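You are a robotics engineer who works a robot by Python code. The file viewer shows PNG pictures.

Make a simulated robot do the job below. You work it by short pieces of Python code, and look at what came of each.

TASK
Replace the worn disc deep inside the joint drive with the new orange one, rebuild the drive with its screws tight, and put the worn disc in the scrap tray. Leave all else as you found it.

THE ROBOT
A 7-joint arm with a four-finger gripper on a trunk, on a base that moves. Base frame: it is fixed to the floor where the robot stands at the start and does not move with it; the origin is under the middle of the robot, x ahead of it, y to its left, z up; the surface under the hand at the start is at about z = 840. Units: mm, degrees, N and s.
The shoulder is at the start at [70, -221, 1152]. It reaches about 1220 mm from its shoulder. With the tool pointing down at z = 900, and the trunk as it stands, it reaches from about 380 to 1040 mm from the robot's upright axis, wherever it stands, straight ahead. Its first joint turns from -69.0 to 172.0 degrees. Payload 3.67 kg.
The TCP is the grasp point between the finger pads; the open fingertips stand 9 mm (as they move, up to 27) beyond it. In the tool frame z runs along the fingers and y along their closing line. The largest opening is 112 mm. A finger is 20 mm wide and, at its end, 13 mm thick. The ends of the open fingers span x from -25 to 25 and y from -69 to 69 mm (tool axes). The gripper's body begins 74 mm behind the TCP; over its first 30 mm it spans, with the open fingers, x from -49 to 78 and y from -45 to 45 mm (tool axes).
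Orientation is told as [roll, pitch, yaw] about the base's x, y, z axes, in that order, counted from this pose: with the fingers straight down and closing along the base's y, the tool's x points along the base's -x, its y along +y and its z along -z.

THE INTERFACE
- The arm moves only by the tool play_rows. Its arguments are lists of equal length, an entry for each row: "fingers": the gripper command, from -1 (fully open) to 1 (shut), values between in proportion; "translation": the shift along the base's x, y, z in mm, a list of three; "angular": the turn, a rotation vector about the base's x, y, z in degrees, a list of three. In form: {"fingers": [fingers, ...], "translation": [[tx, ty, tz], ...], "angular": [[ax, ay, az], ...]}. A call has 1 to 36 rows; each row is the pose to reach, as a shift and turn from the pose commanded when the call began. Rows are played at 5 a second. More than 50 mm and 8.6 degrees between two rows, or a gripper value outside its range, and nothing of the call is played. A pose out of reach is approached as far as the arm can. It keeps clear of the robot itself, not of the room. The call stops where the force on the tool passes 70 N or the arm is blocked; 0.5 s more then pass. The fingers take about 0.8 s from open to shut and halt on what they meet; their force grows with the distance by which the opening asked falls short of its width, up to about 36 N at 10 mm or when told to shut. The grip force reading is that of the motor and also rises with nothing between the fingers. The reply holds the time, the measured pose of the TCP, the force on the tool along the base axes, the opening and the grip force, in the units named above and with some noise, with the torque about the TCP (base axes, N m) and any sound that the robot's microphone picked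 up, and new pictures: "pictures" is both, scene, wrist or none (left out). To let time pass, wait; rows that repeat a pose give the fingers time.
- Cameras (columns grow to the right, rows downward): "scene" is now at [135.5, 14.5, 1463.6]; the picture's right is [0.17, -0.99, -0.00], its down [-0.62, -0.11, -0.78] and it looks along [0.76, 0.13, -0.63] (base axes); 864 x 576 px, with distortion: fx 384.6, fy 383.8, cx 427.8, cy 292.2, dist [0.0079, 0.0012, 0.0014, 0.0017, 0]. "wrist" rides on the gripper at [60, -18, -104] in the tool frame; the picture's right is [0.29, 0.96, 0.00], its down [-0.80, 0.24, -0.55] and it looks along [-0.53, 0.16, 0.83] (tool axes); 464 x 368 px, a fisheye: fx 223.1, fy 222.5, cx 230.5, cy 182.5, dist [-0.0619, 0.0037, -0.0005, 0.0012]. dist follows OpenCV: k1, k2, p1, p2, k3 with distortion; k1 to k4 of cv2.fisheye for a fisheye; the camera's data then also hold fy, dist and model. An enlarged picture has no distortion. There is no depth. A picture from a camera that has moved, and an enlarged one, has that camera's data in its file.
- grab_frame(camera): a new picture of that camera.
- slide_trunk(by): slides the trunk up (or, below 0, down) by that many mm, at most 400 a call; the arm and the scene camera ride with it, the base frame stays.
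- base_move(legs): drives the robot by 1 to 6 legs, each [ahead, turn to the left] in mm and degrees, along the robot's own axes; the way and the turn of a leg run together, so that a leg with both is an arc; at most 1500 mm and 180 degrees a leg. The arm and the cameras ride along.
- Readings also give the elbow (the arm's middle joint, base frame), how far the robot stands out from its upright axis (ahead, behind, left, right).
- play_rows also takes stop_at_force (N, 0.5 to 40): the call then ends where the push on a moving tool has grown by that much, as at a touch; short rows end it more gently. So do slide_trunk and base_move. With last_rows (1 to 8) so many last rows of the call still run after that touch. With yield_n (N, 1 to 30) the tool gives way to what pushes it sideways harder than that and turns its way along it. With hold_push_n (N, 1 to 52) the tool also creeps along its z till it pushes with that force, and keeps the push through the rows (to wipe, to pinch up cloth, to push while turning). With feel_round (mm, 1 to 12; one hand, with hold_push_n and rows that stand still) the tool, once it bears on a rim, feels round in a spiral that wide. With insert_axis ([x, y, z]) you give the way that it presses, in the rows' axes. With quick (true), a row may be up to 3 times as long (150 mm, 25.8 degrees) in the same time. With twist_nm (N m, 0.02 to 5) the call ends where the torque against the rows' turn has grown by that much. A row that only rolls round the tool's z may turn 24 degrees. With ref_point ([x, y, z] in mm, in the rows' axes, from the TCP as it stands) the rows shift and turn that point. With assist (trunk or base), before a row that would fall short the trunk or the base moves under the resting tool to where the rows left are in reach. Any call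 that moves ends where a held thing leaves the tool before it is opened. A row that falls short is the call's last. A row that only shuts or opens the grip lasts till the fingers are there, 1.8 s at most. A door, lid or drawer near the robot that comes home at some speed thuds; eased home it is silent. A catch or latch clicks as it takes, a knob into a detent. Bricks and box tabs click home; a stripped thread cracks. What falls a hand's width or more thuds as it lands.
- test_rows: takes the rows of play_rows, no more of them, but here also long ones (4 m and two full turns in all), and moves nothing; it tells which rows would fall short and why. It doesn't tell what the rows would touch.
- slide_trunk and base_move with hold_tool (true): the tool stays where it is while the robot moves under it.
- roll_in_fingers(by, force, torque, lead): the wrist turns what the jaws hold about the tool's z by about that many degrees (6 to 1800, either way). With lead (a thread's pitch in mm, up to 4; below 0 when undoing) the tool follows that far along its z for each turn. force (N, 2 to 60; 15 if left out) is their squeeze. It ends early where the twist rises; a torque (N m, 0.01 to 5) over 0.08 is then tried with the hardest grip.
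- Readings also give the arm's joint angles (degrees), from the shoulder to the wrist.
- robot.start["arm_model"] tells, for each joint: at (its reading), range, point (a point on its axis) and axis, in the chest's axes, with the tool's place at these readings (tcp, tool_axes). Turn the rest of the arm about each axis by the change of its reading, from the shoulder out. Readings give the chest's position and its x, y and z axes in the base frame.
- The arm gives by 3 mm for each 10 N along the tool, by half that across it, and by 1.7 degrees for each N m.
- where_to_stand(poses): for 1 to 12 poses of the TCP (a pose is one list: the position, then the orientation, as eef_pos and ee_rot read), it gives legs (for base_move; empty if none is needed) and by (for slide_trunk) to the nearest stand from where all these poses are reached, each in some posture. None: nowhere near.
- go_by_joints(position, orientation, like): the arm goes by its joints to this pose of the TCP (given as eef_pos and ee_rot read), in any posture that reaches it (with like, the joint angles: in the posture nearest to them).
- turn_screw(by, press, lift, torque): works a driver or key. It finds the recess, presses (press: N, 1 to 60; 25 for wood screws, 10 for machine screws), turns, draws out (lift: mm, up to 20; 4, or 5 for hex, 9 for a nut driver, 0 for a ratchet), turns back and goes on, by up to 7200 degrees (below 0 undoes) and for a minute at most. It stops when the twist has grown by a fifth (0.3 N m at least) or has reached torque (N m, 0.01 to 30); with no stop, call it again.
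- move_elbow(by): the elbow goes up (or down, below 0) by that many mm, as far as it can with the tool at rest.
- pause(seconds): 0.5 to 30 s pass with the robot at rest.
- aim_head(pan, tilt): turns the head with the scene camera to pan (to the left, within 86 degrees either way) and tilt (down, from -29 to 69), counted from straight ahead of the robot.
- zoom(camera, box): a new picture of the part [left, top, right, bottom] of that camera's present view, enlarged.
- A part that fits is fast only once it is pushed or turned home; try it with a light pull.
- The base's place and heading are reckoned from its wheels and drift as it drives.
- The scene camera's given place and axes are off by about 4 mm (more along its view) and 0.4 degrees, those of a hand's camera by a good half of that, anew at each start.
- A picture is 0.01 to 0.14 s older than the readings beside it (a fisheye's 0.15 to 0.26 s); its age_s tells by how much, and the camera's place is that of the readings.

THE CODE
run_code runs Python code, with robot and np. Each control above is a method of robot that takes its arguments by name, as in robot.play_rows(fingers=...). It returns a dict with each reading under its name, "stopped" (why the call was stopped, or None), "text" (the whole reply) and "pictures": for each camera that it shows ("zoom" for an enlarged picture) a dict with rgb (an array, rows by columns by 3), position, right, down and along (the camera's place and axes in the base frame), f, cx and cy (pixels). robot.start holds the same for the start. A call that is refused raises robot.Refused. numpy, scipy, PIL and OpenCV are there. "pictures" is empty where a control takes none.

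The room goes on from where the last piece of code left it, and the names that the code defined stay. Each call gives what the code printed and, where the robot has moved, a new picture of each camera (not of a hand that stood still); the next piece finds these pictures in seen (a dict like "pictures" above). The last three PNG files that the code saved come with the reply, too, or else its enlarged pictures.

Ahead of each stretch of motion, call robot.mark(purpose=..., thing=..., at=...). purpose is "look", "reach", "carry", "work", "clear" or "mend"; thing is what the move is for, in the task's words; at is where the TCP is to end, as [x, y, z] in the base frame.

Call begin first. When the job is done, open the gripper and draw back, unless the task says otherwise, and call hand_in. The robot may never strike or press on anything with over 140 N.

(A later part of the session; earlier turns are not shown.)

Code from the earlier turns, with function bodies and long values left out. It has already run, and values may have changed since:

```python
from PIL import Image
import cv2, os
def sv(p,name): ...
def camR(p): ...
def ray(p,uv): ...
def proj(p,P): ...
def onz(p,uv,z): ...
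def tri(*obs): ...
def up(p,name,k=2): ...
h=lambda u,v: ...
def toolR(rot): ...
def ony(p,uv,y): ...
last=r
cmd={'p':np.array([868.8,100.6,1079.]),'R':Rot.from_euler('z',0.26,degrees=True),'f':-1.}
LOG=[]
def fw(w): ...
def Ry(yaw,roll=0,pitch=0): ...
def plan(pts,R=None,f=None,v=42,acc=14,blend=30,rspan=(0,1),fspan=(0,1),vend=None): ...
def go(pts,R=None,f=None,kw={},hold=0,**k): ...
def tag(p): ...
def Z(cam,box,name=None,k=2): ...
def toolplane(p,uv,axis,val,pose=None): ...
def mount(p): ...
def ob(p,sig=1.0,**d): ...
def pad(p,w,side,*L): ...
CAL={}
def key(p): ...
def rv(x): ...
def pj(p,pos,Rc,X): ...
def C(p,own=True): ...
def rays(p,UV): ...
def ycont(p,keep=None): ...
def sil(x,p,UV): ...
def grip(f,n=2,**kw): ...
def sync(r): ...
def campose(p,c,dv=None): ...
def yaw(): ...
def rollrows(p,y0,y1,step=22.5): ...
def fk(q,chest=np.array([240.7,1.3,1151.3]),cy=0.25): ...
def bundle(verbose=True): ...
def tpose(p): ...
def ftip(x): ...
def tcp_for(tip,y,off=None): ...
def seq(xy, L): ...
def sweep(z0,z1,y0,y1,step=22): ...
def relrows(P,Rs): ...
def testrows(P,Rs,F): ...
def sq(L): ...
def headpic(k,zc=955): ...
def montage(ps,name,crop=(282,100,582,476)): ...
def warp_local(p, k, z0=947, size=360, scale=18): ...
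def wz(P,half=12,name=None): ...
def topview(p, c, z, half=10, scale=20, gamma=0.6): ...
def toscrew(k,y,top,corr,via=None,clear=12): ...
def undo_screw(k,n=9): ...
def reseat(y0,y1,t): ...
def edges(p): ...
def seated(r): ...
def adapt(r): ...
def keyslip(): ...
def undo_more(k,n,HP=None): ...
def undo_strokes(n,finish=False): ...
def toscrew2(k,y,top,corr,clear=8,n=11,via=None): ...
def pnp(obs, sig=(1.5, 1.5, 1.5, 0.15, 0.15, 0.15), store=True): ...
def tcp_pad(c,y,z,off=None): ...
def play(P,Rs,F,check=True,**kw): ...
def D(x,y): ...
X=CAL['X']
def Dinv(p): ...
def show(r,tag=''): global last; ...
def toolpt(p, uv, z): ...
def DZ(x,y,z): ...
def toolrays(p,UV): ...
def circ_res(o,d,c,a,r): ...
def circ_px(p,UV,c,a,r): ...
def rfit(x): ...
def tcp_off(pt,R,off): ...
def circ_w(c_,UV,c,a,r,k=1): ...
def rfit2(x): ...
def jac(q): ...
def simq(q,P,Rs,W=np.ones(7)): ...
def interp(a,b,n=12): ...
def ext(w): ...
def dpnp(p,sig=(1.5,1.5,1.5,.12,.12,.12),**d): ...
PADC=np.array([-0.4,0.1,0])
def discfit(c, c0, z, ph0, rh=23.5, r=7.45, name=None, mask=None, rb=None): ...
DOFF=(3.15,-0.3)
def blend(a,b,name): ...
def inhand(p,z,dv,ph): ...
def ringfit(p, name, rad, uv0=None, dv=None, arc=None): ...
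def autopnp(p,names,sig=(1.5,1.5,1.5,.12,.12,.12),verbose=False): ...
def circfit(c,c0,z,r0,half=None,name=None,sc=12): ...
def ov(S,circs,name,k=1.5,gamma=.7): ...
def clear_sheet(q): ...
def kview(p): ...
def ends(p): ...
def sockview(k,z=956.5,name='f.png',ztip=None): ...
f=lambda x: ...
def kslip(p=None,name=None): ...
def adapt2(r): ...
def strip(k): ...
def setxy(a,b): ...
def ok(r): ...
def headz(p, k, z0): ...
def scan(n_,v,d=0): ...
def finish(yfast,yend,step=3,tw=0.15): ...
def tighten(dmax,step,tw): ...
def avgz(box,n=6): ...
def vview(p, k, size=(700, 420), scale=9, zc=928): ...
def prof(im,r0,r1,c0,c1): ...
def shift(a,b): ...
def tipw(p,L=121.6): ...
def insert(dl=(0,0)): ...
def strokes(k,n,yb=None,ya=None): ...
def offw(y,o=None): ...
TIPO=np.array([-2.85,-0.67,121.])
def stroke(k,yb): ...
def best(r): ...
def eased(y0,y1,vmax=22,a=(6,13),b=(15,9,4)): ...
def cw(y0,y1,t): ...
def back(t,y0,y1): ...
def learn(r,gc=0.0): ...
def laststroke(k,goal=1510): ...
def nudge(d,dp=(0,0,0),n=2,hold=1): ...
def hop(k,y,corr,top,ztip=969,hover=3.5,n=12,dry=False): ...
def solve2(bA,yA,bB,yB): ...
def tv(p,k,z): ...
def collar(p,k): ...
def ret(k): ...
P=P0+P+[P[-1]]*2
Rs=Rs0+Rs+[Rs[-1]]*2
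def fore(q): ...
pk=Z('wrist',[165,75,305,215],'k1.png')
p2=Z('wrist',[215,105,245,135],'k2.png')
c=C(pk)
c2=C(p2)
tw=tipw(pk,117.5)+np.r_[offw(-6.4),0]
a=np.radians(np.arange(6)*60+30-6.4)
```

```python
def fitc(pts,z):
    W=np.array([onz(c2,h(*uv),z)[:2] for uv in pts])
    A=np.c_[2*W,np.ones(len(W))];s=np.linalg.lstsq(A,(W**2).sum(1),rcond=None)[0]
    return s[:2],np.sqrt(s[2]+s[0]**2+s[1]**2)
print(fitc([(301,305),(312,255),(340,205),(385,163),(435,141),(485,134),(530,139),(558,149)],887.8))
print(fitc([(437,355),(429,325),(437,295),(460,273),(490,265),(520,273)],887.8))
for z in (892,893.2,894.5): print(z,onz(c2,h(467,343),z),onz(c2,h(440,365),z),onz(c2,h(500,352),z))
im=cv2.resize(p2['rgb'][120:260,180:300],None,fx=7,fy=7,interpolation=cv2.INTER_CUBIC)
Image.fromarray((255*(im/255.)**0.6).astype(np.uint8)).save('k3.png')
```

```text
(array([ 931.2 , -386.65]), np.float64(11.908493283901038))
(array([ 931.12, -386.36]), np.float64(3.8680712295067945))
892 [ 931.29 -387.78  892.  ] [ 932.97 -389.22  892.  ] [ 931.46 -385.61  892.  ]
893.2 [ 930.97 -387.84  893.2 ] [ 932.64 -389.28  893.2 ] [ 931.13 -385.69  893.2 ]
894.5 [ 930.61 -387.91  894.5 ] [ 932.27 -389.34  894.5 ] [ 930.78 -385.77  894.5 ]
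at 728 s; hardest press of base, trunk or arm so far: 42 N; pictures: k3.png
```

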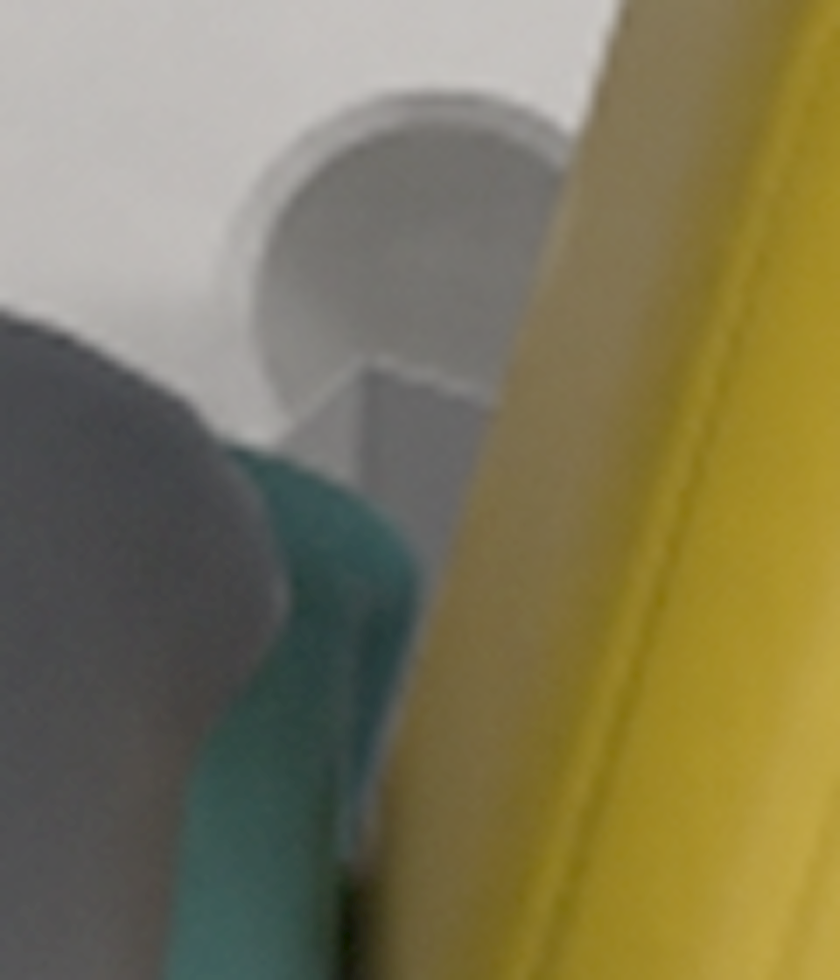

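```python
pa=np.array([928.8,-386.3,1008.])
r=play([pa+[0.3,0,1.2],pa,pa,pa],[cmd['R']]*4,[1]*4,stop_at_force=5)
p2=Z('wrist',[215,105,245,135],'k2.png')
im=cv2.resize(p2['rgb'][120:260,180:300],None,fx=7,fy=7,interpolation=cv2.INTER_CUBIC)
Image.fromarray((255*(im/255.)**0.6).astype(np.uint8)).save('k3.png')
```

```text
t 728.8 cmd [ 928.8 -386.3 1008. ] [ 0.   0.  -6.4] err [ 0.4 -0.7 -1.6] rot [0.2, -0.2, -6.3] F [-0.3, -0.2, 0.0] M [0.03, -0.04, -0.04] w 16.0 g 35.6 q1,6,7 [142.1, -68.4, 42.0] elbow [542.3, -622.1, 1390.4]
   | mean force: [0.18, 0.25, -0.51]
at 729 s; hardest press of base, trunk or arm so far: 42 N; pictures: scene, wrist, k2.png, k3.png
```

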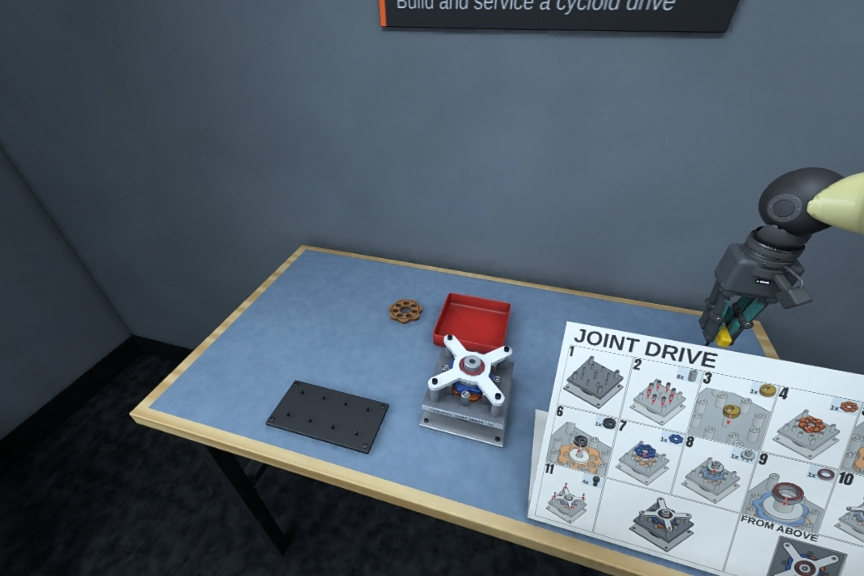

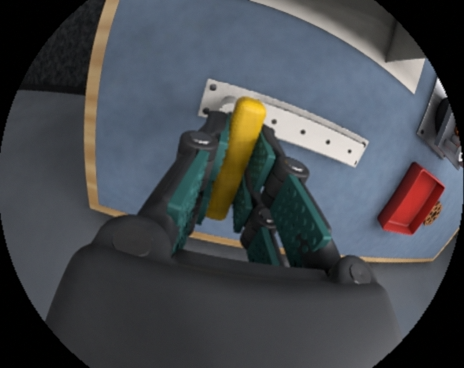

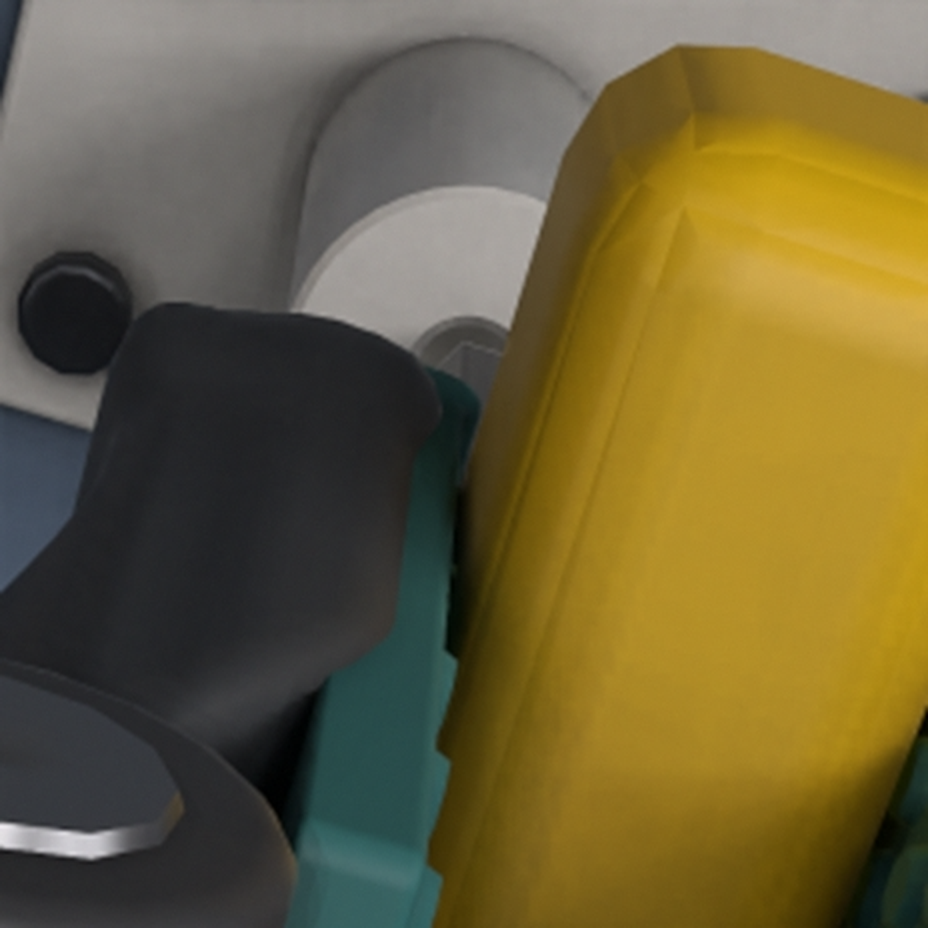

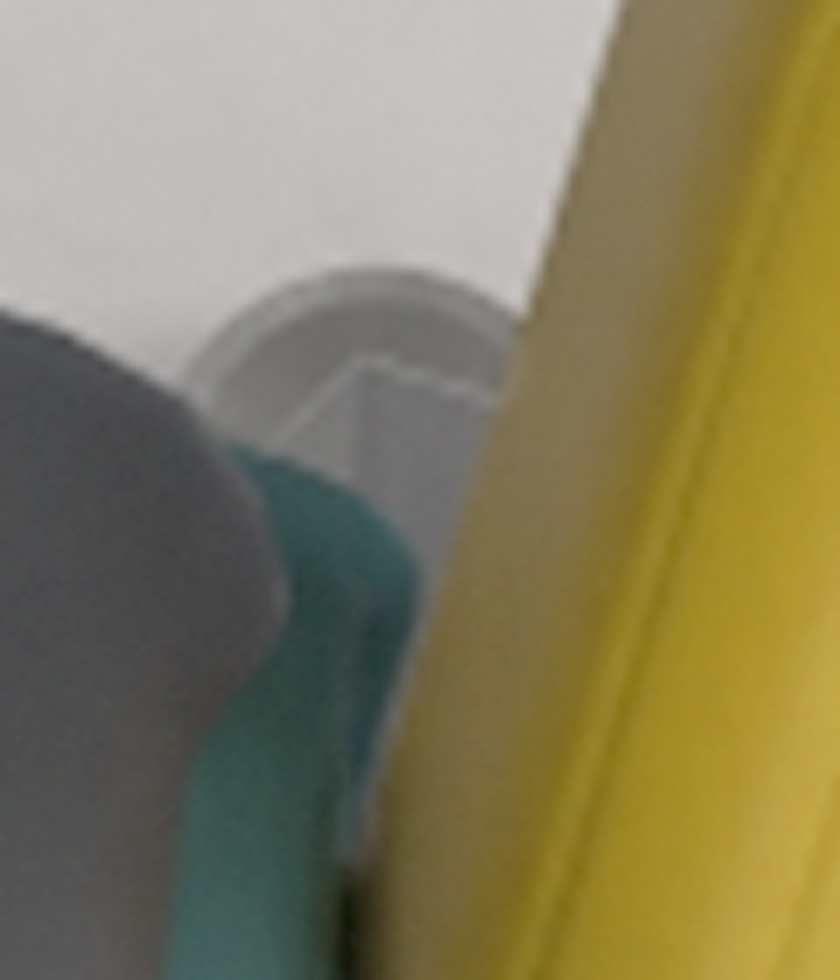

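```python
xy=[928.4,-386.4]
zs=[1007,1005,1002.5,999,995,990,985,980,975,970,966,963,961,959.5,958.5]
r=play([np.r_[xy,z] for z in zs],[cmd['R']]*len(zs),[1]*len(zs),stop_at_force=5)
pk=Z('wrist',[165,75,305,215],'k1.png')
```

```text
t 732.4 cmd [ 928.4 -386.4  959.7] [ 0.   0.  -6.4] err [ 1.2 -1.5  0. ] rot [0.4, -0.4, -6.4] F [2.4, 0.3, -1.3] M [0.0, -0.16, 0.0] w 16.0 g 36.1 q1,6,7 [138.6, -64.1, 43.2] elbow [555.5, -622.8, 1379.6]
   | stopped in row 15: the force on the tool changed by as much as was asked; the commanded pose now lies on the row's line, as far along as the tool got
at 732 s; hardest press of base, trunk or arm so far: 42 N; pictures: scene, wrist, k1.png
```

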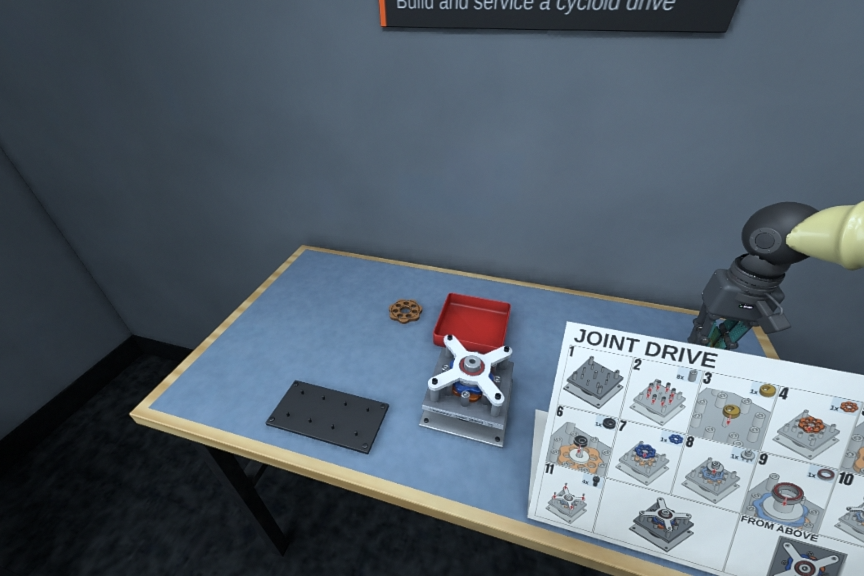

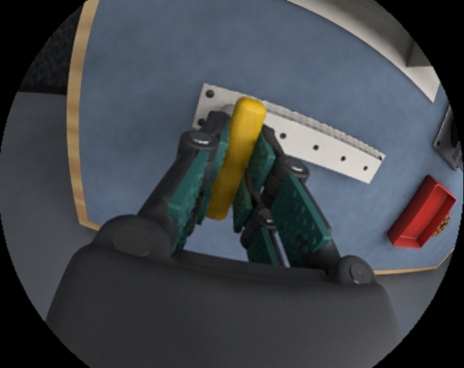

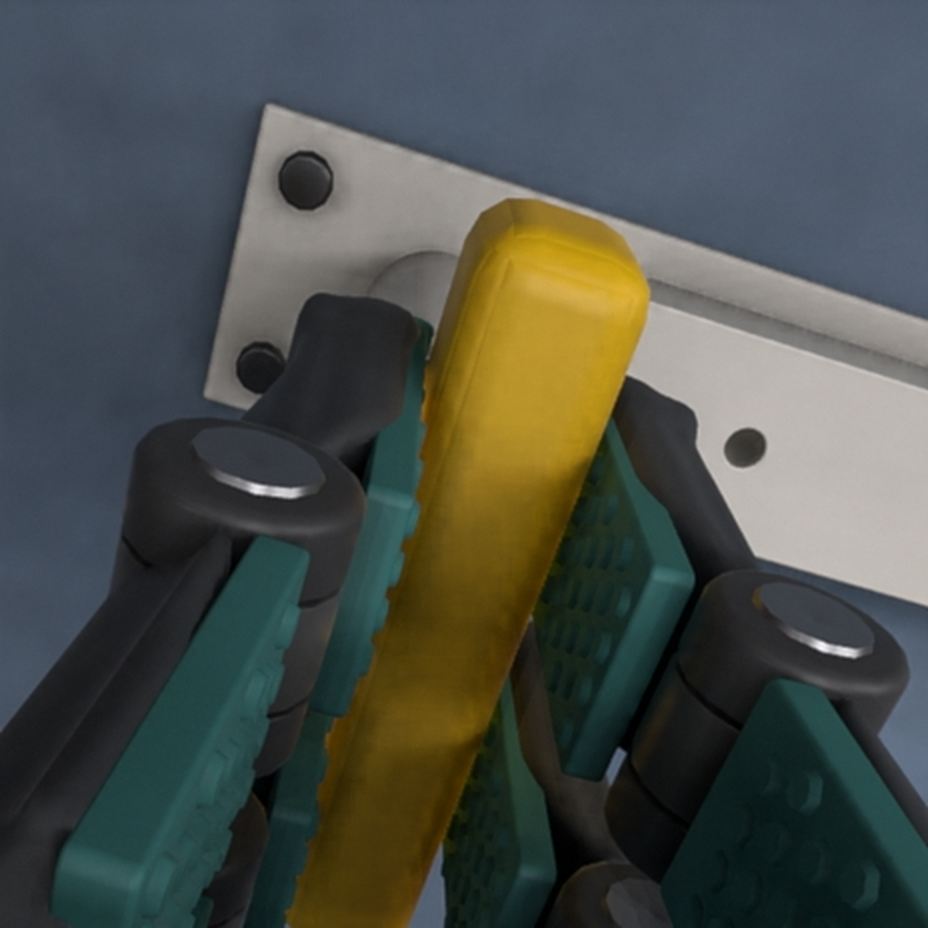

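```python
pt=Z('scene',[375,275,525,365],'t1.png')
print(pt['rgb'].shape)
q=last['joint angles']
sv_cmd=dict(cmd)
P,Rs,F=plan([[928.4,-386.4,1000],[965,-250,1015],[1020,60,990],[1040,191,930],[1040,191,905]],R=Ry(-6.4),f=fw(92),v=40,fspan=(0.2,0.7))
P2=list(P)+[np.array([1040,191,z]) for z in (885,863,890,915)]+[np.array([1040,191,915])+np.array([30,-166,0])*t for t in (.2,.4,.6,.8,1)]+[np.array([1070,25,z]) for z in (890,866)]
Q=simq(q,P2,[Ry(-6.4)]*len(P2))
for p,qq in zip(P2,Q): print(np.round(p),fore(qq),clear_sheet(qq),np.round(qq))
print([ (np.round(l[0]).tolist(),np.round(l[1][2]),l[5]) for l in LOG if l[0][0]>1000][:8])
print(DOFF, [round(ext(w),1) for w in (70,75,78,81,85,89,92)])
```

```text
(576, 864, 3)
[ 928. -386.  965.] 157 (165, [555.0, -621.0, 1378.0]) [139.  53.  29. 109. -68. -65.  43.]
[ 929. -385.  980.] 168 (175, [550.0, -621.0, 1383.0]) [140.  53.  29. 109. -67. -66.  43.]
[ 933. -371. 1000.] 184 (180, [554.0, -613.0, 1394.0]) [140.  51.  30. 109. -66. -67.  43.]
[ 942. -337. 1005.] 194 (185, [574.0, -592.0, 1405.0]) [139.  48.  32. 108. -64. -66.  45.]
[ 952. -298. 1010.] 204 (191, [598.0, -566.0, 1416.0]) [137.  44.  34. 108. -62. -65.  48.]
[ 962. -259. 1013.] 214 (196, [620.0, -539.0, 1424.0]) [136.  40.  37. 107. -61. -65.  50.]
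[ 971. -219. 1012.] 219 (200, [642.0, -511.0, 1430.0]) [134.  37.  38. 106. -59. -64.  52.]
[ 978. -179. 1009.] 221 (203, [663.0, -482.0, 1433.0]) [132.  33.  40. 104. -58. -63.  54.]
[ 985. -139. 1006.] 223 (205, [683.0, -451.0, 1435.0]) [131.  29.  42. 103. -57. -62.  56.]
[ 992.  -99. 1003.] 225 (210, [701.0, -420.0, 1434.0]) [129.  26.  43. 101. -56. -62.  58.]
[ 999.  -59. 1000.] 226 (222, [718.0, -387.0, 1432.0]) [128.  22.  45.  98. -55. -61.  60.]
[1006.  -19.  996.] 226 (236, [732.0, -354.0, 1428.0]) [126.  18.  46.  96. -54. -61.  61.]
[1013.   21.  993.] 228 (240, [745.0, -321.0, 1422.0]) [125.  14.  48.  93. -53. -62.  62.]
[1020.   61.  987.] 229 (243, [757.0, -287.0, 1413.0]) [123.  11.  49.  89. -52. -62.  63.]
[1026.   98.  972.] 225 (241, [769.0, -253.0, 1399.0]) [121.   7.  50.  86. -52. -62.  64.]
[1031.  135.  956.] 220 (238, [779.0, -220.0, 1382.0]) [119.   3.  50.  82. -51. -62.  65.]
[1036.  167.  941.] 214 (234, [786.0, -190.0, 1365.0]) [117.   0.  50.  78. -51. -62.  65.]
[1039.  186.  924.] 207 (222, [791.0, -172.0, 1351.0]) [115.  -2.  50.  76. -51. -62.  65.]
[1040.  191.  910.] 200 (215, [794.0, -166.0, 1342.0]) [114.  -3.  50.  75. -51. -61.  66.]
[1040.  191.  905.] 197 (212, [795.0, -165.0, 1339.0]) [114.  -3.  50.  75. -52. -61.  66.]
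[1040  191  885] 187 (203, [799.0, -162.0, 1328.0]) [113.  -3.  49.  75. -52. -60.  66.]
[1040  191  863] 176 (191, [802.0, -158.0, 1316.0]) [111.  -4.  48.  75. -53. -59.  66.]
[1040  191  890] 189 (205, [798.0, -162.0, 1331.0]) [113.  -3.  49.  75. -52. -60.  66.]
[1040  191  915] 202 (217, [793.0, -166.0, 1344.0]) [114.  -3.  50.  75. -51. -62.  65.]
[1046.  158.  915.] 200 (220, [793.0, -192.0, 1349.0]) [115.   0.  49.  78. -52. -61.  64.]
[1052.  125.  915.] 200 (219, [792.0, -218.0, 1353.0]) [115.   3.  49.  79. -53. -61.  63.]
[1058.   91.  915.] 200 (219, [790.0, -243.0, 1356.0]) [116.   6.  48.  81. -53. -60.  62.]
[1064.   58.  915.] 202 (220, [788.0, -268.0, 1358.0]) [116.   8.  47.  82. -54. -60.  60.]
[1070   25  915] 205 (223, [784.0, -292.0, 1359.0]) [117.  11.  46.  83. -54. -60.  58.]
[1070   25  890] 193 (212, [790.0, -288.0, 1347.0]) [115.  11.  45.  83. -55. -58.  59.]
[1070   25  866] 183 (203, [796.0, -285.0, 1334.0]) [114.  10.  45.  83. -56. -57.  59.]
[([1025.0, 325.0, 872.0], np.float64(84.0), [111.3, -18.7, 44.5, 60.8, -40.6, -61.2, -26.3]), ([1025.0, 325.0, 862.0], np.float64(84.0), [110.7, -18.9, 44.0, 60.6, -40.6, -60.6, -26.3]), ([1025.0, 325.0, 862.0], np.float64(84.0), [110.5, -19.0, 44.0, 60.4, -40.6, -60.7, -26.4]), ([1042.0, 195.0, 869.0], np.float64(84.0), [114.9, -7.3, 42.3, 74.2, -44.1, -55.5, -27.9]), ([1042.0, 195.0, 862.0], np.float64(84.0), [114.4, -7.4, 42.0, 74.0, -44.1, -55.1, -28.0]), ([1042.0, 195.0, 862.0], np.float64(84.0), [114.5, -7.5, 42.0, 74.1, -44.1, -55.1, -27.9]), ([1042.0, 195.0, 890.0], np.float64(61.0), [118.4, -9.4, 38.7, 74.2, -36.8, -54.7, -9.8]), ([1042.0, 195.0, 878.0], np.float64(61.0), [117.6, -9.7, 38.2, 74.0, -36.9, -54.0, -9.7])]
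(3.15, -0.3) [np.float64(23.3), np.float64(22.2), np.float64(21.5), np.float64(20.8), np.float64(19.7), np.float64(18.5), np.float64(17.6)]
at 732 s; hardest press of base, trunk or arm so far: 42 N; pictures: t1.png
```

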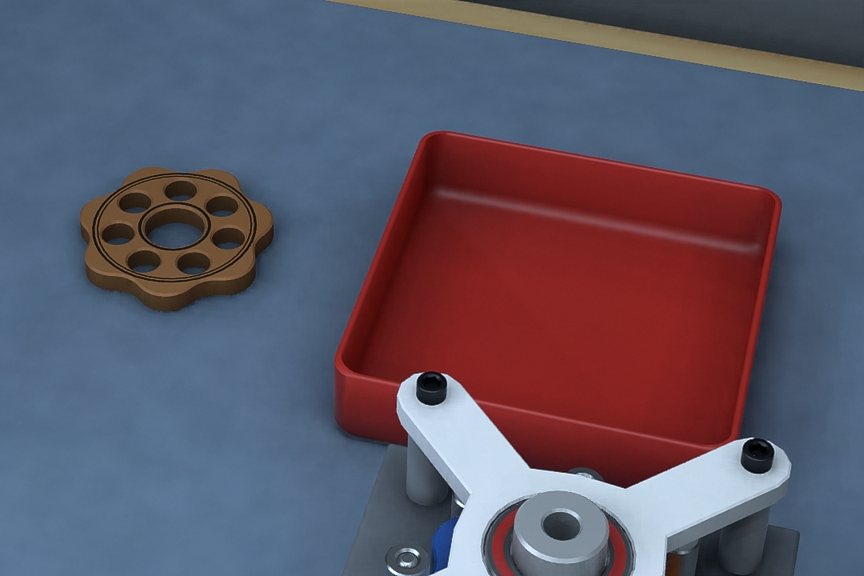

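```python
ct=C(pt)
for z in (870,875,880):
    W=np.array([onz(ct,uv,z) for uv in [(425,128),(786,190),(738,455),(330,372)]])
    print(z,np.round(W[:,:2]).tolist(),W.mean(0),[round(np.linalg.norm(W[i]-W[i-1])) for i in range(4)])
print(onz(ct,(338,430),840.5))
Image.fromarray(topview(ct,(1042,191.8),850.3,half=50,scale=8)).save('d1.png')
print(discfit(ct,(1042,191.8),850.3,-96.4))
```

```text
870 [[1101.0, 96.0], [1086.0, -55.0], [935.0, -40.0], [951.0, 111.0]] [1018.17   27.93  870.  ] [150, 152, 151, 152]
875 [[1094.0, 95.0], [1080.0, -55.0], [930.0, -39.0], [946.0, 110.0]] [1012.74   27.81  875.  ] [149, 150, 150, 151]
880 [[1088.0, 94.0], [1074.0, -54.0], [926.0, -39.0], [941.0, 110.0]] [1007.31   27.69  880.  ] [148, 149, 149, 149]
[949.98 107.87 840.5 ]
(array([1042.04,  192.31]), np.float64(-96.46051153323864), np.float64(23.571344873222927), np.float64(6.713770918990831), np.float64(-13.704815095843303))
at 732 s; hardest press of base, trunk or arm so far: 42 N; pictures: d1.png
```

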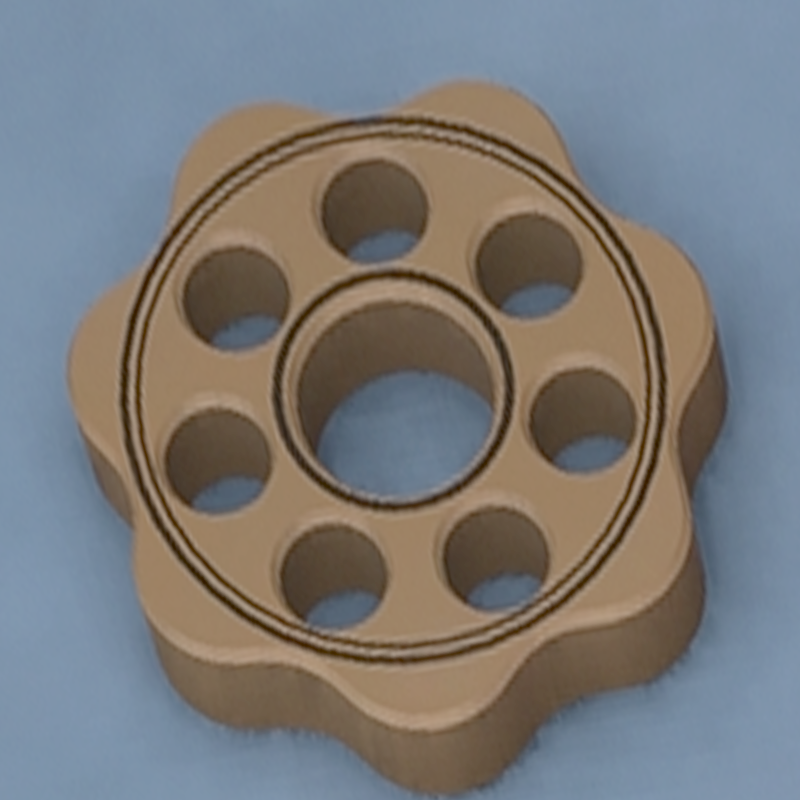

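```python
s0=robot.start['pictures']['scene']; s1=seen['scene'] if 'scene' in seen else robot.grab_frame(camera='scene')['pictures']['scene']
print(s0['position'],s0['along'],s1['position'],s1['along'])
def tv2(p,c,z,hx,hy,sc):
    gx=np.arange(-hx*sc,hx*sc)/sc;gy=np.arange(-hy*sc,hy*sc)/sc
    Xg,Yg=np.meshgrid(-gx,-gy,indexing='ij')
    uv=proj(p,np.c_[c[0]+Xg.ravel(),c[1]+Yg.ravel(),np.full(Xg.size,z)]).astype(np.float32)
    return cv2.remap(p['rgb'],uv[:,0].reshape(Xg.shape),uv[:,1].reshape(Xg.shape),cv2.INTER_CUBIC)
a=tv2(s0,(950,0),871,300,400,1);b=tv2(s1,(950,0),871,300,400,1)
Image.fromarray(np.vstack([a,b])).save('cmp.png')
```

```text
[ 135.5   14.5 1463.6] [ 0.76  0.13 -0.63] [ 376.4   14.7 1461.7] [ 0.76  0.14 -0.63]
at 732 s; hardest press of base, trunk or arm so far: 42 N; pictures: cmp.png
```

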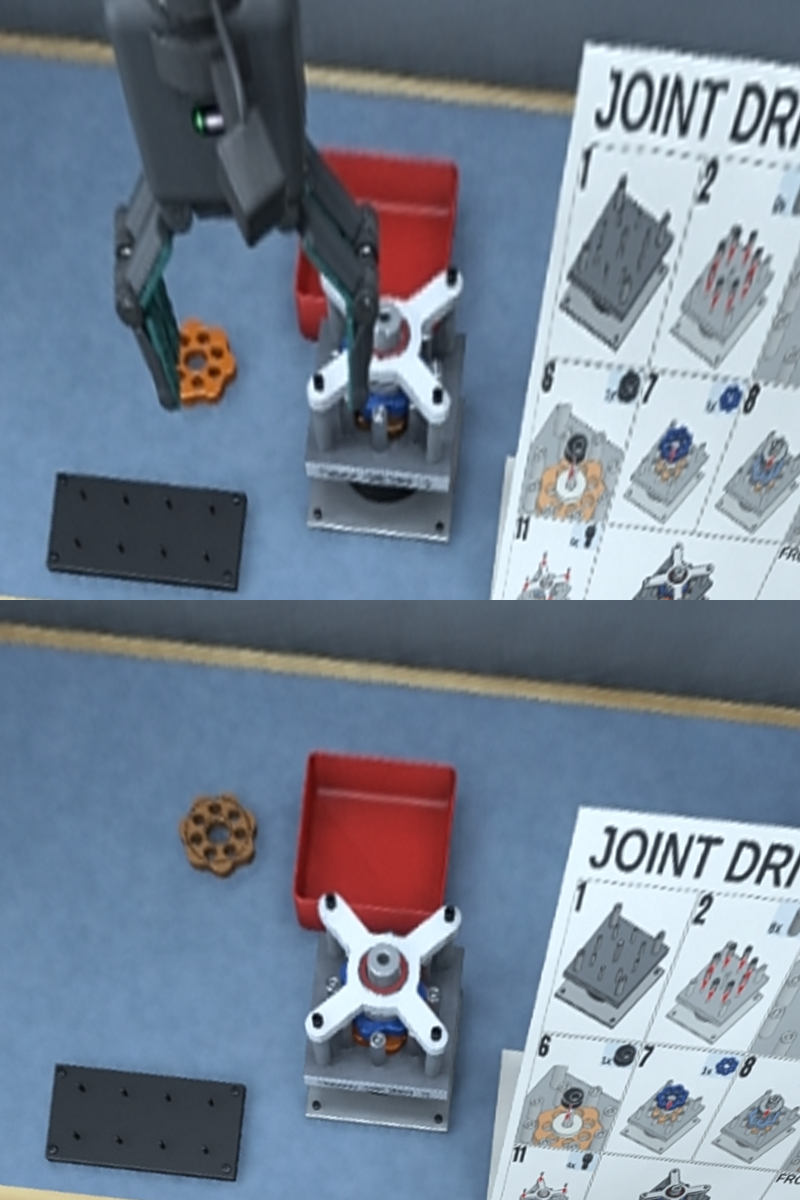

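```python
print(PADC)
WY=-6.4
WG=tcp_pad((1042.1,193.0),WY,863)
print(WG)
robot.mark(purpose='clear',thing='hex key',at=[929,-386.6,1000])
p0=cmd['p'].copy()
Pa=[p0+[0.4,0,0.2],p0+[0.8,-0.3,0.4],p0+[1,-0.4,3],p0+[1,-0.4,14],p0+[1,-0.4,30]]
r=play(Pa,[cmd['R']]*5,[fw(28),fw(36),fw(36),fw(36),fw(36)])
pk=Z('wrist',[165,75,305,215],'k1.png')
```

```text
[-0.4  0.1  0. ]
[1041.69  192.95  863.  ]
t 734.7 cmd [ 929.4 -386.8  989.7] [ 0.   0.  -6.4] err [ 1.1 -0.8  1.1] rot [-0.1, -0.3, -6.2] F [0.2, -0.2, 0.5] M [-0.03, -0.01, 0.01] w 35.6 g 0.1 q1,6,7 [141.1, -66.6, 42.1] elbow [547.6, -619.0, 1386.3]
at 735 s; hardest press of base, trunk or arm so far: 42 N; pictures: scene, wrist, k1.png
```

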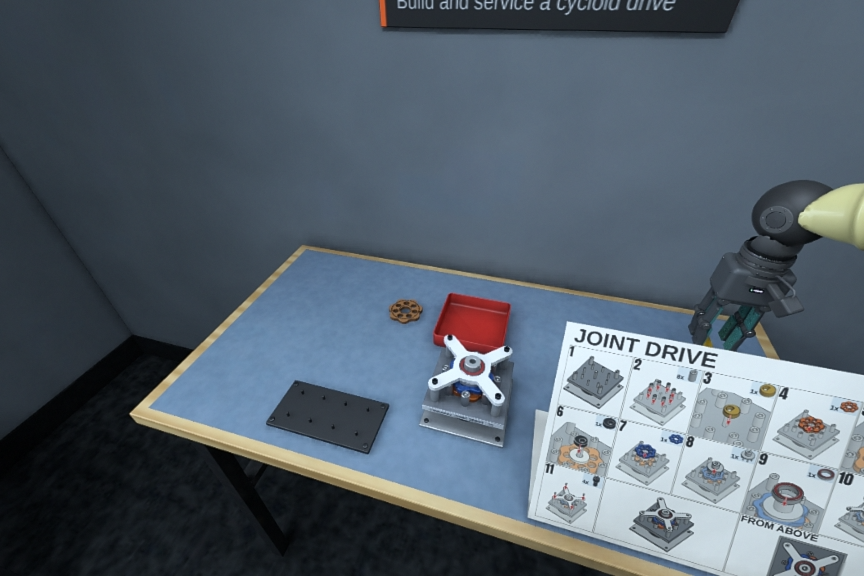

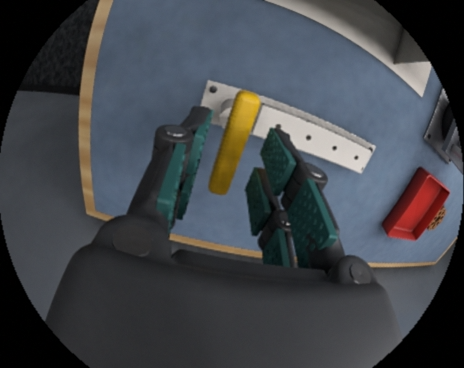

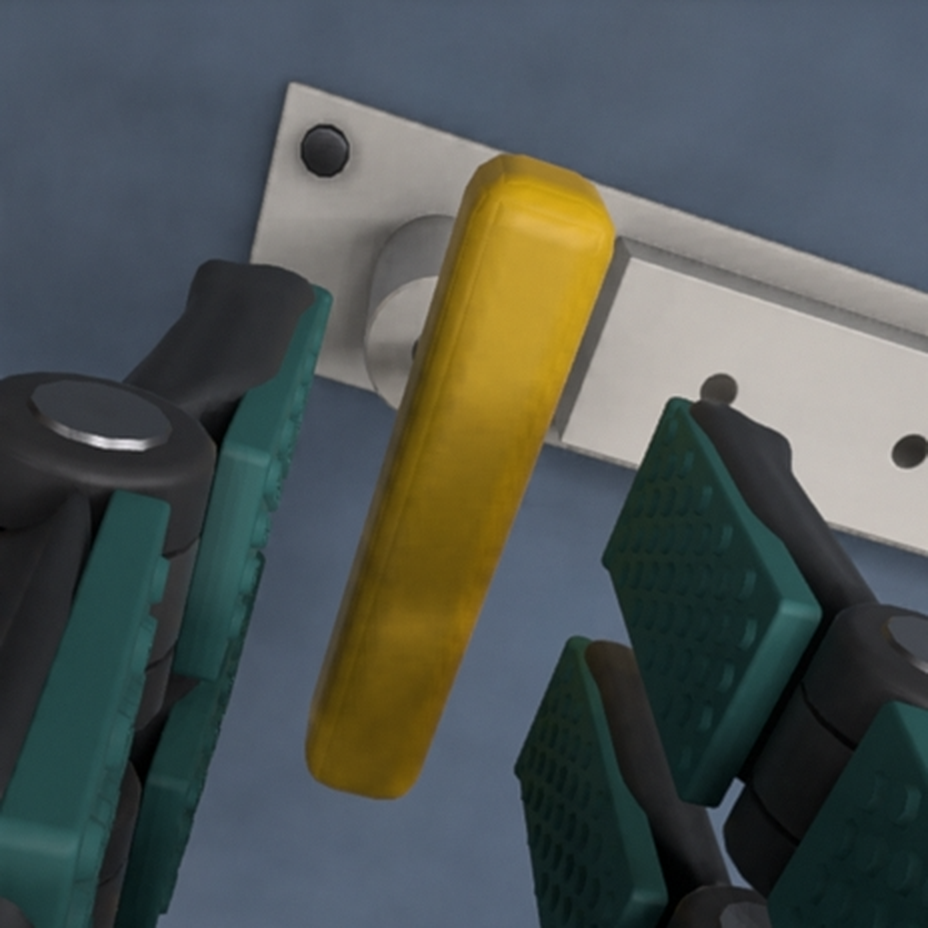

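```python
robot.mark(purpose='reach',thing='worn disc',at=WG.tolist())
P,Rs,F=plan([[930,-386,1008],[968,-250,1015],[1022,60,985],[WG[0],WG[1],925],[WG[0],WG[1],884]],R=Ry(WY),f=fw(92),v=42,fspan=(0.2,0.7))
for p in P[:6]: print(np.round(p))
Q=simq(last['joint angles'],P,Rs); print(min(fore(x) for x in Q),len(P))
r=play(P+[P[-1]]*2,Rs+[Rs[-1]]*2,F+[F[-1]]*2)
pw=Z('wrist',[130,40,350,260],'w1.png')
```

```text
[ 930. -386.  995.]
[ 933. -375. 1006.]
[ 941. -348. 1010.]
[ 951. -310. 1012.]
[ 963. -269. 1014.]
[ 972. -228. 1013.]
179 19
t 739.1 cmd [1041.69  192.95  884.  ] [ 0.   0.  -6.4] err [-0.29 -0.55  0.2 ] rot [0.0, -0.1, -6.4] F [-0.1, 0.4, 0.1] M [0.0, 0.02, 0.03] w 92.0 g 0.0 q1,6,7 [112.6, -59.7, 65.5] elbow [797.3, -156.5, 1327.0]
   | mean force: [0.35, 0.08, -0.16]
at 739 s; hardest press of base, trunk or arm so far: 42 N; pictures: scene, wrist, w1.png
```

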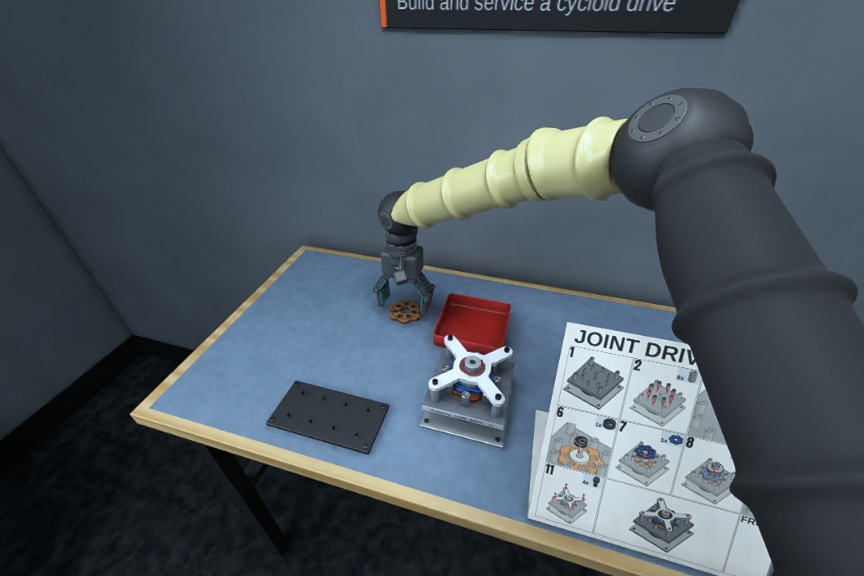

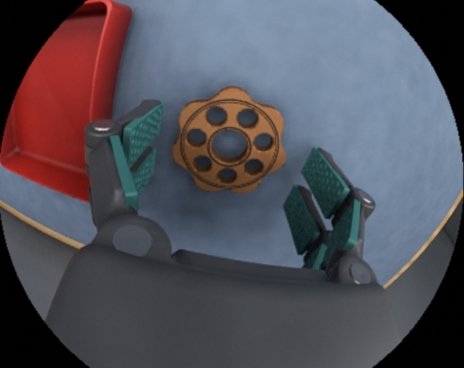

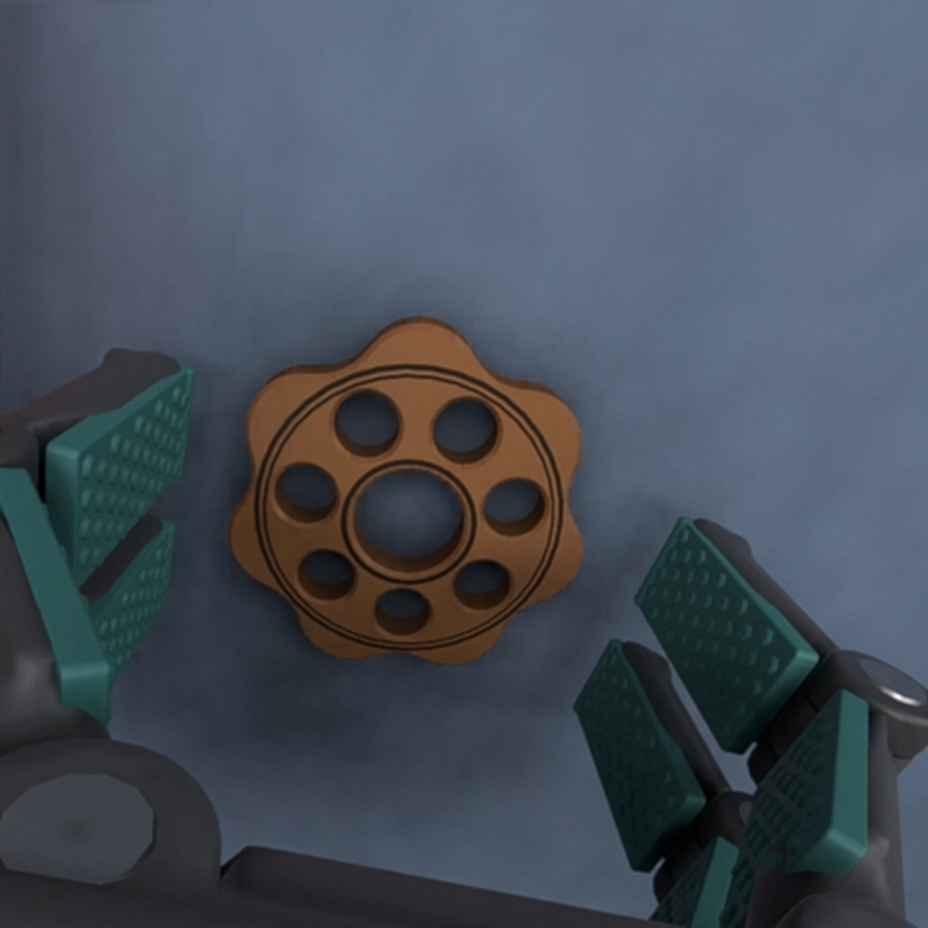

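```python
for z in (849,850.3,851.5):
    print(z,discfit(C(pw),(1042,192),z,-96.4,name='df.png'))
ps=Z('scene',[360,260,460,330],'s1.png')
```

```text
849 (array([1041.97,  191.98]), np.float64(-96.51286018985763), np.float64(23.60051488028775), np.float64(6.83709413568198), np.float64(-11.154906932296338))
850.3 (array([1041.38,  191.87]), np.float64(-96.51177007188815), np.float64(23.381137301241953), np.float64(6.774693652914312), np.float64(-11.19449822395741))
851.5 (array([1040.85,  191.77]), np.float64(-96.50611962844336), np.float64(23.18120915593512), np.float64(6.71724047218807), np.float64(-11.239166600128529))
at 739 s; hardest press of base, trunk or arm so far: 42 N; pictures: df.png, s1.png
```

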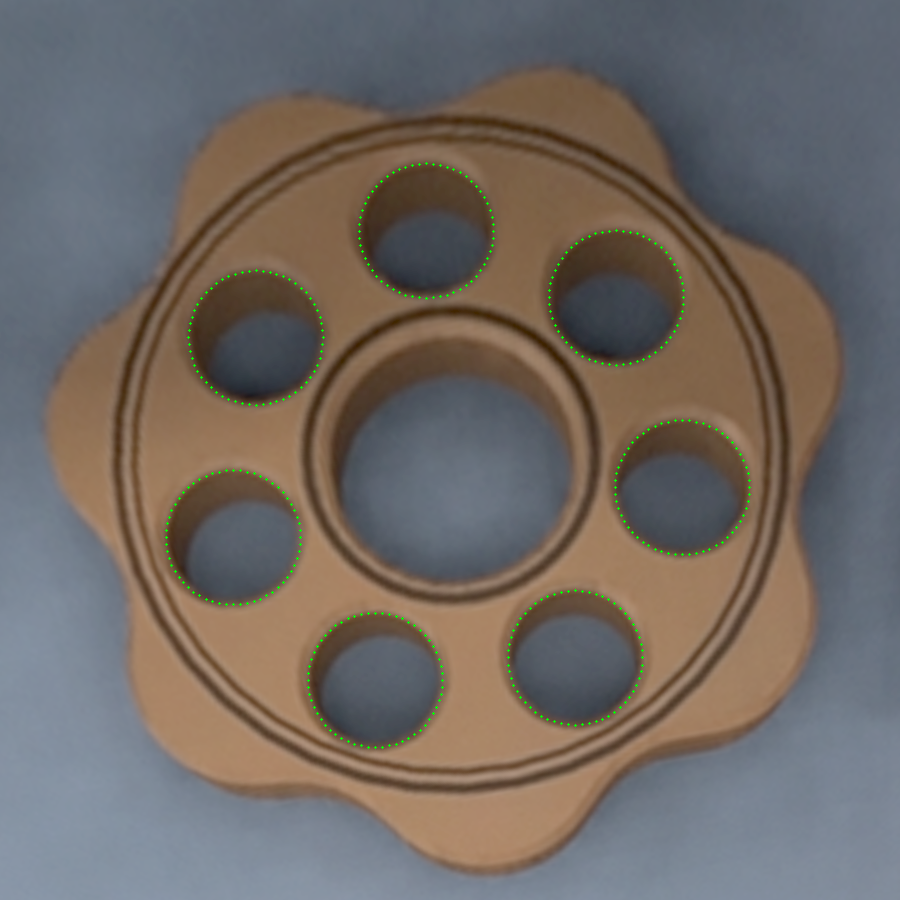

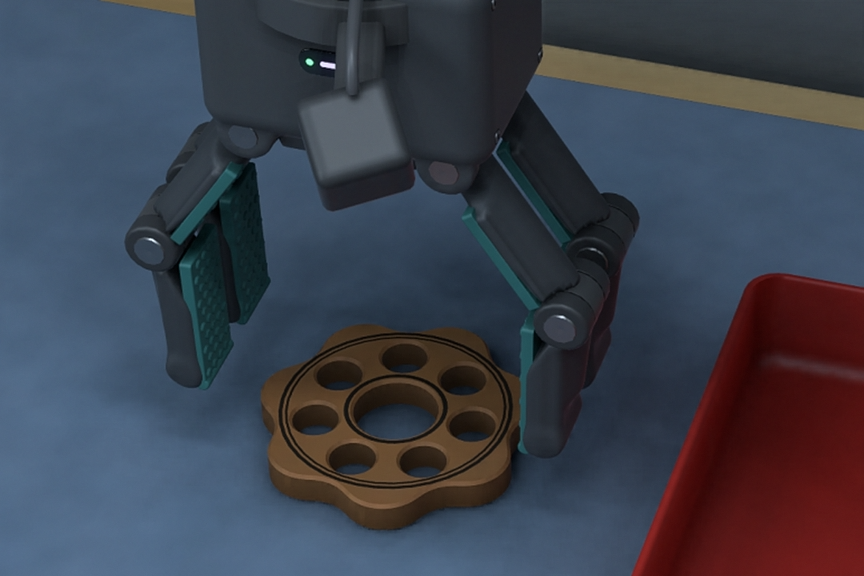

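```python
WG=np.array([1041.4,193.3,863.2])
zs=[878,870,865,863.2,863.2]
r=play([np.r_[WG[:2],z] for z in zs],[Ry(WY)]*5,[fw(92),fw(90),fw(88),fw(87),fw(87)],stop_at_force=8)
if not r['stopped']:
    r=grip(fw(67),3)
pw=Z('wrist',[130,40,350,260],'w1.png')
ps=Z('scene',[360,260,460,330],'s1.png')
```

```text
t 740.5 cmd [1041.4  193.3  863.2] [ 0.   0.  -6.4] err [ 0.8 -0.9  0.5] rot [0.0, -0.1, -6.4] F [0.5, 0.2, 0.3] M [-0.03, 0.01, -0.04] w 87.9 g 0.1 q1,6,7 [111.1, -58.8, 65.9] elbow [803.0, -155.5, 1314.1]
t 741.4 cmd [1041.4  193.3  863.2] [ 0.   0.  -6.4] err [ 0.5 -1.1  0.7] rot [0.1, -0.1, -6.4] F [0.5, 0.1, 0.6] M [0.02, 0.0, 0.03] w 78.5 g 36.0 q1,6,7 [111.1, -58.8, 65.9] elbow [800.0, -156.9, 1316.0]
   | mean force: [-0.02, -0.02, 0.14]
at 741 s; hardest press of base, trunk or arm so far: 42 N; pictures: scene, wrist, w1.png, s1.png
```

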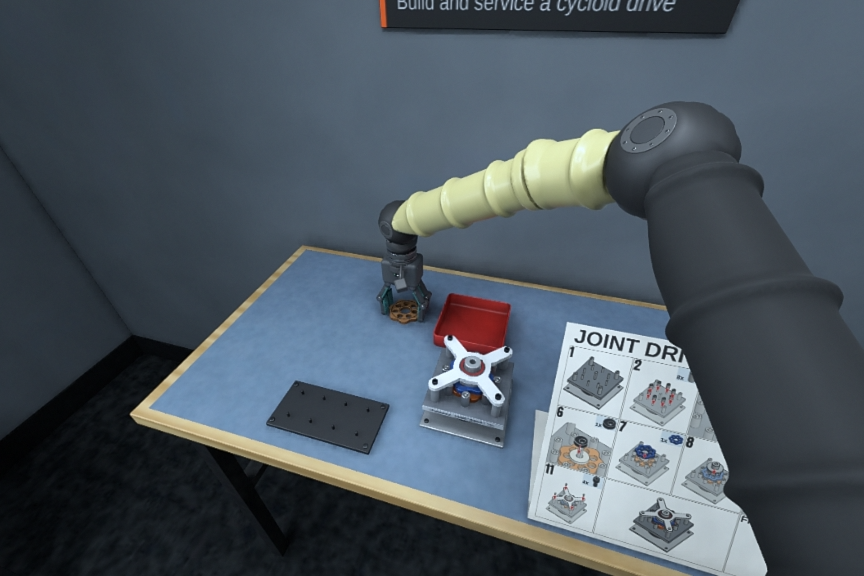

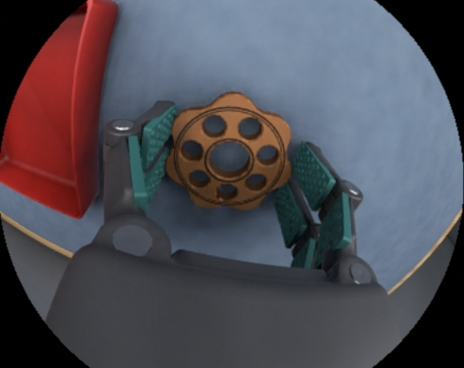

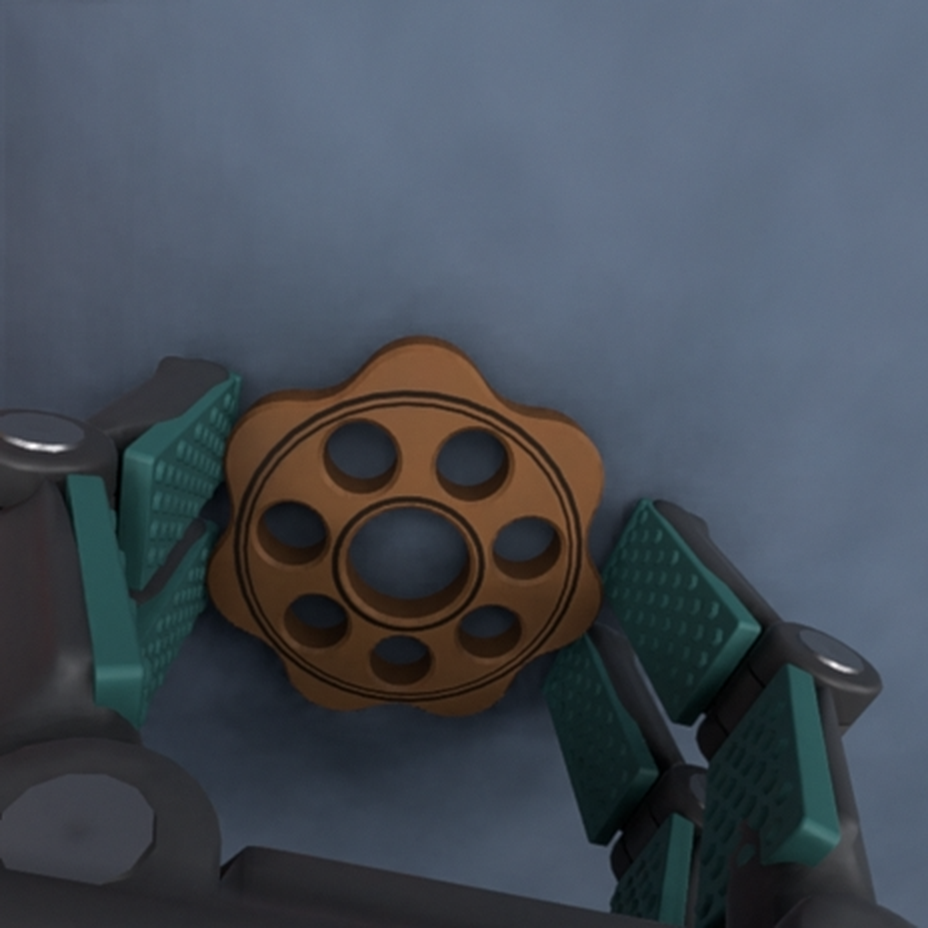

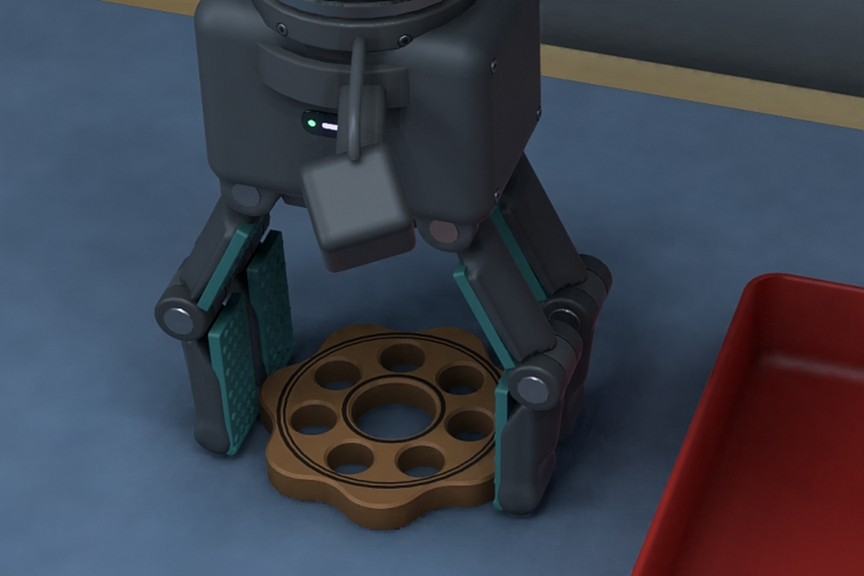

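```python
TR=np.array([1018.,28.5])
robot.mark(purpose='carry',thing='worn disc',at=[TR[0],TR[1],866])
P,Rs,F=plan([[WG[0],WG[1],915],[TR[0],TR[1],915],[TR[0],TR[1],880]],v=30,blend=22)
for p in P: print(np.round(p))
Q=simq(last['joint angles'],P,Rs); print(min(fore(x) for x in Q),len(P))
```

```text
[1041.  193.  869.]
[1041.  193.  888.]
[1040.  185.  912.]
[1037.  159.  915.]
[1033.  133.  915.]
[1029.  106.  915.]
[1025.   79.  915.]
[1021.   53.  915.]
[1018.   30.  904.]
[1018.   28.  886.]
[1018.   28.  880.]
174 11
at 741 s; hardest press of base, trunk or arm so far: 42 N; pictures: none, as the robot has not moved
```

```python
P=P[:-1]+[np.r_[TR,880.]]
r=play(P,Rs,F)
ps=Z('scene',[410,250,540,360],'s1.png')
```

```text
t 744.1 cmd [1018.    28.5  880. ] [ 0.   0.  -6.4] err [ 0.6 -1.2  0.5] rot [0.0, -0.1, -6.4] F [0.4, -0.1, -0.8] M [-0.02, 0.02, 0.04] w 78.5 g 36.3 q1,6,7 [117.9, -54.0, 64.2] elbow [778.2, -298.8, 1371.0]
at 744 s; hardest press of base, trunk or arm so far: 42 N; pictures: scene, wrist, s1.png
```

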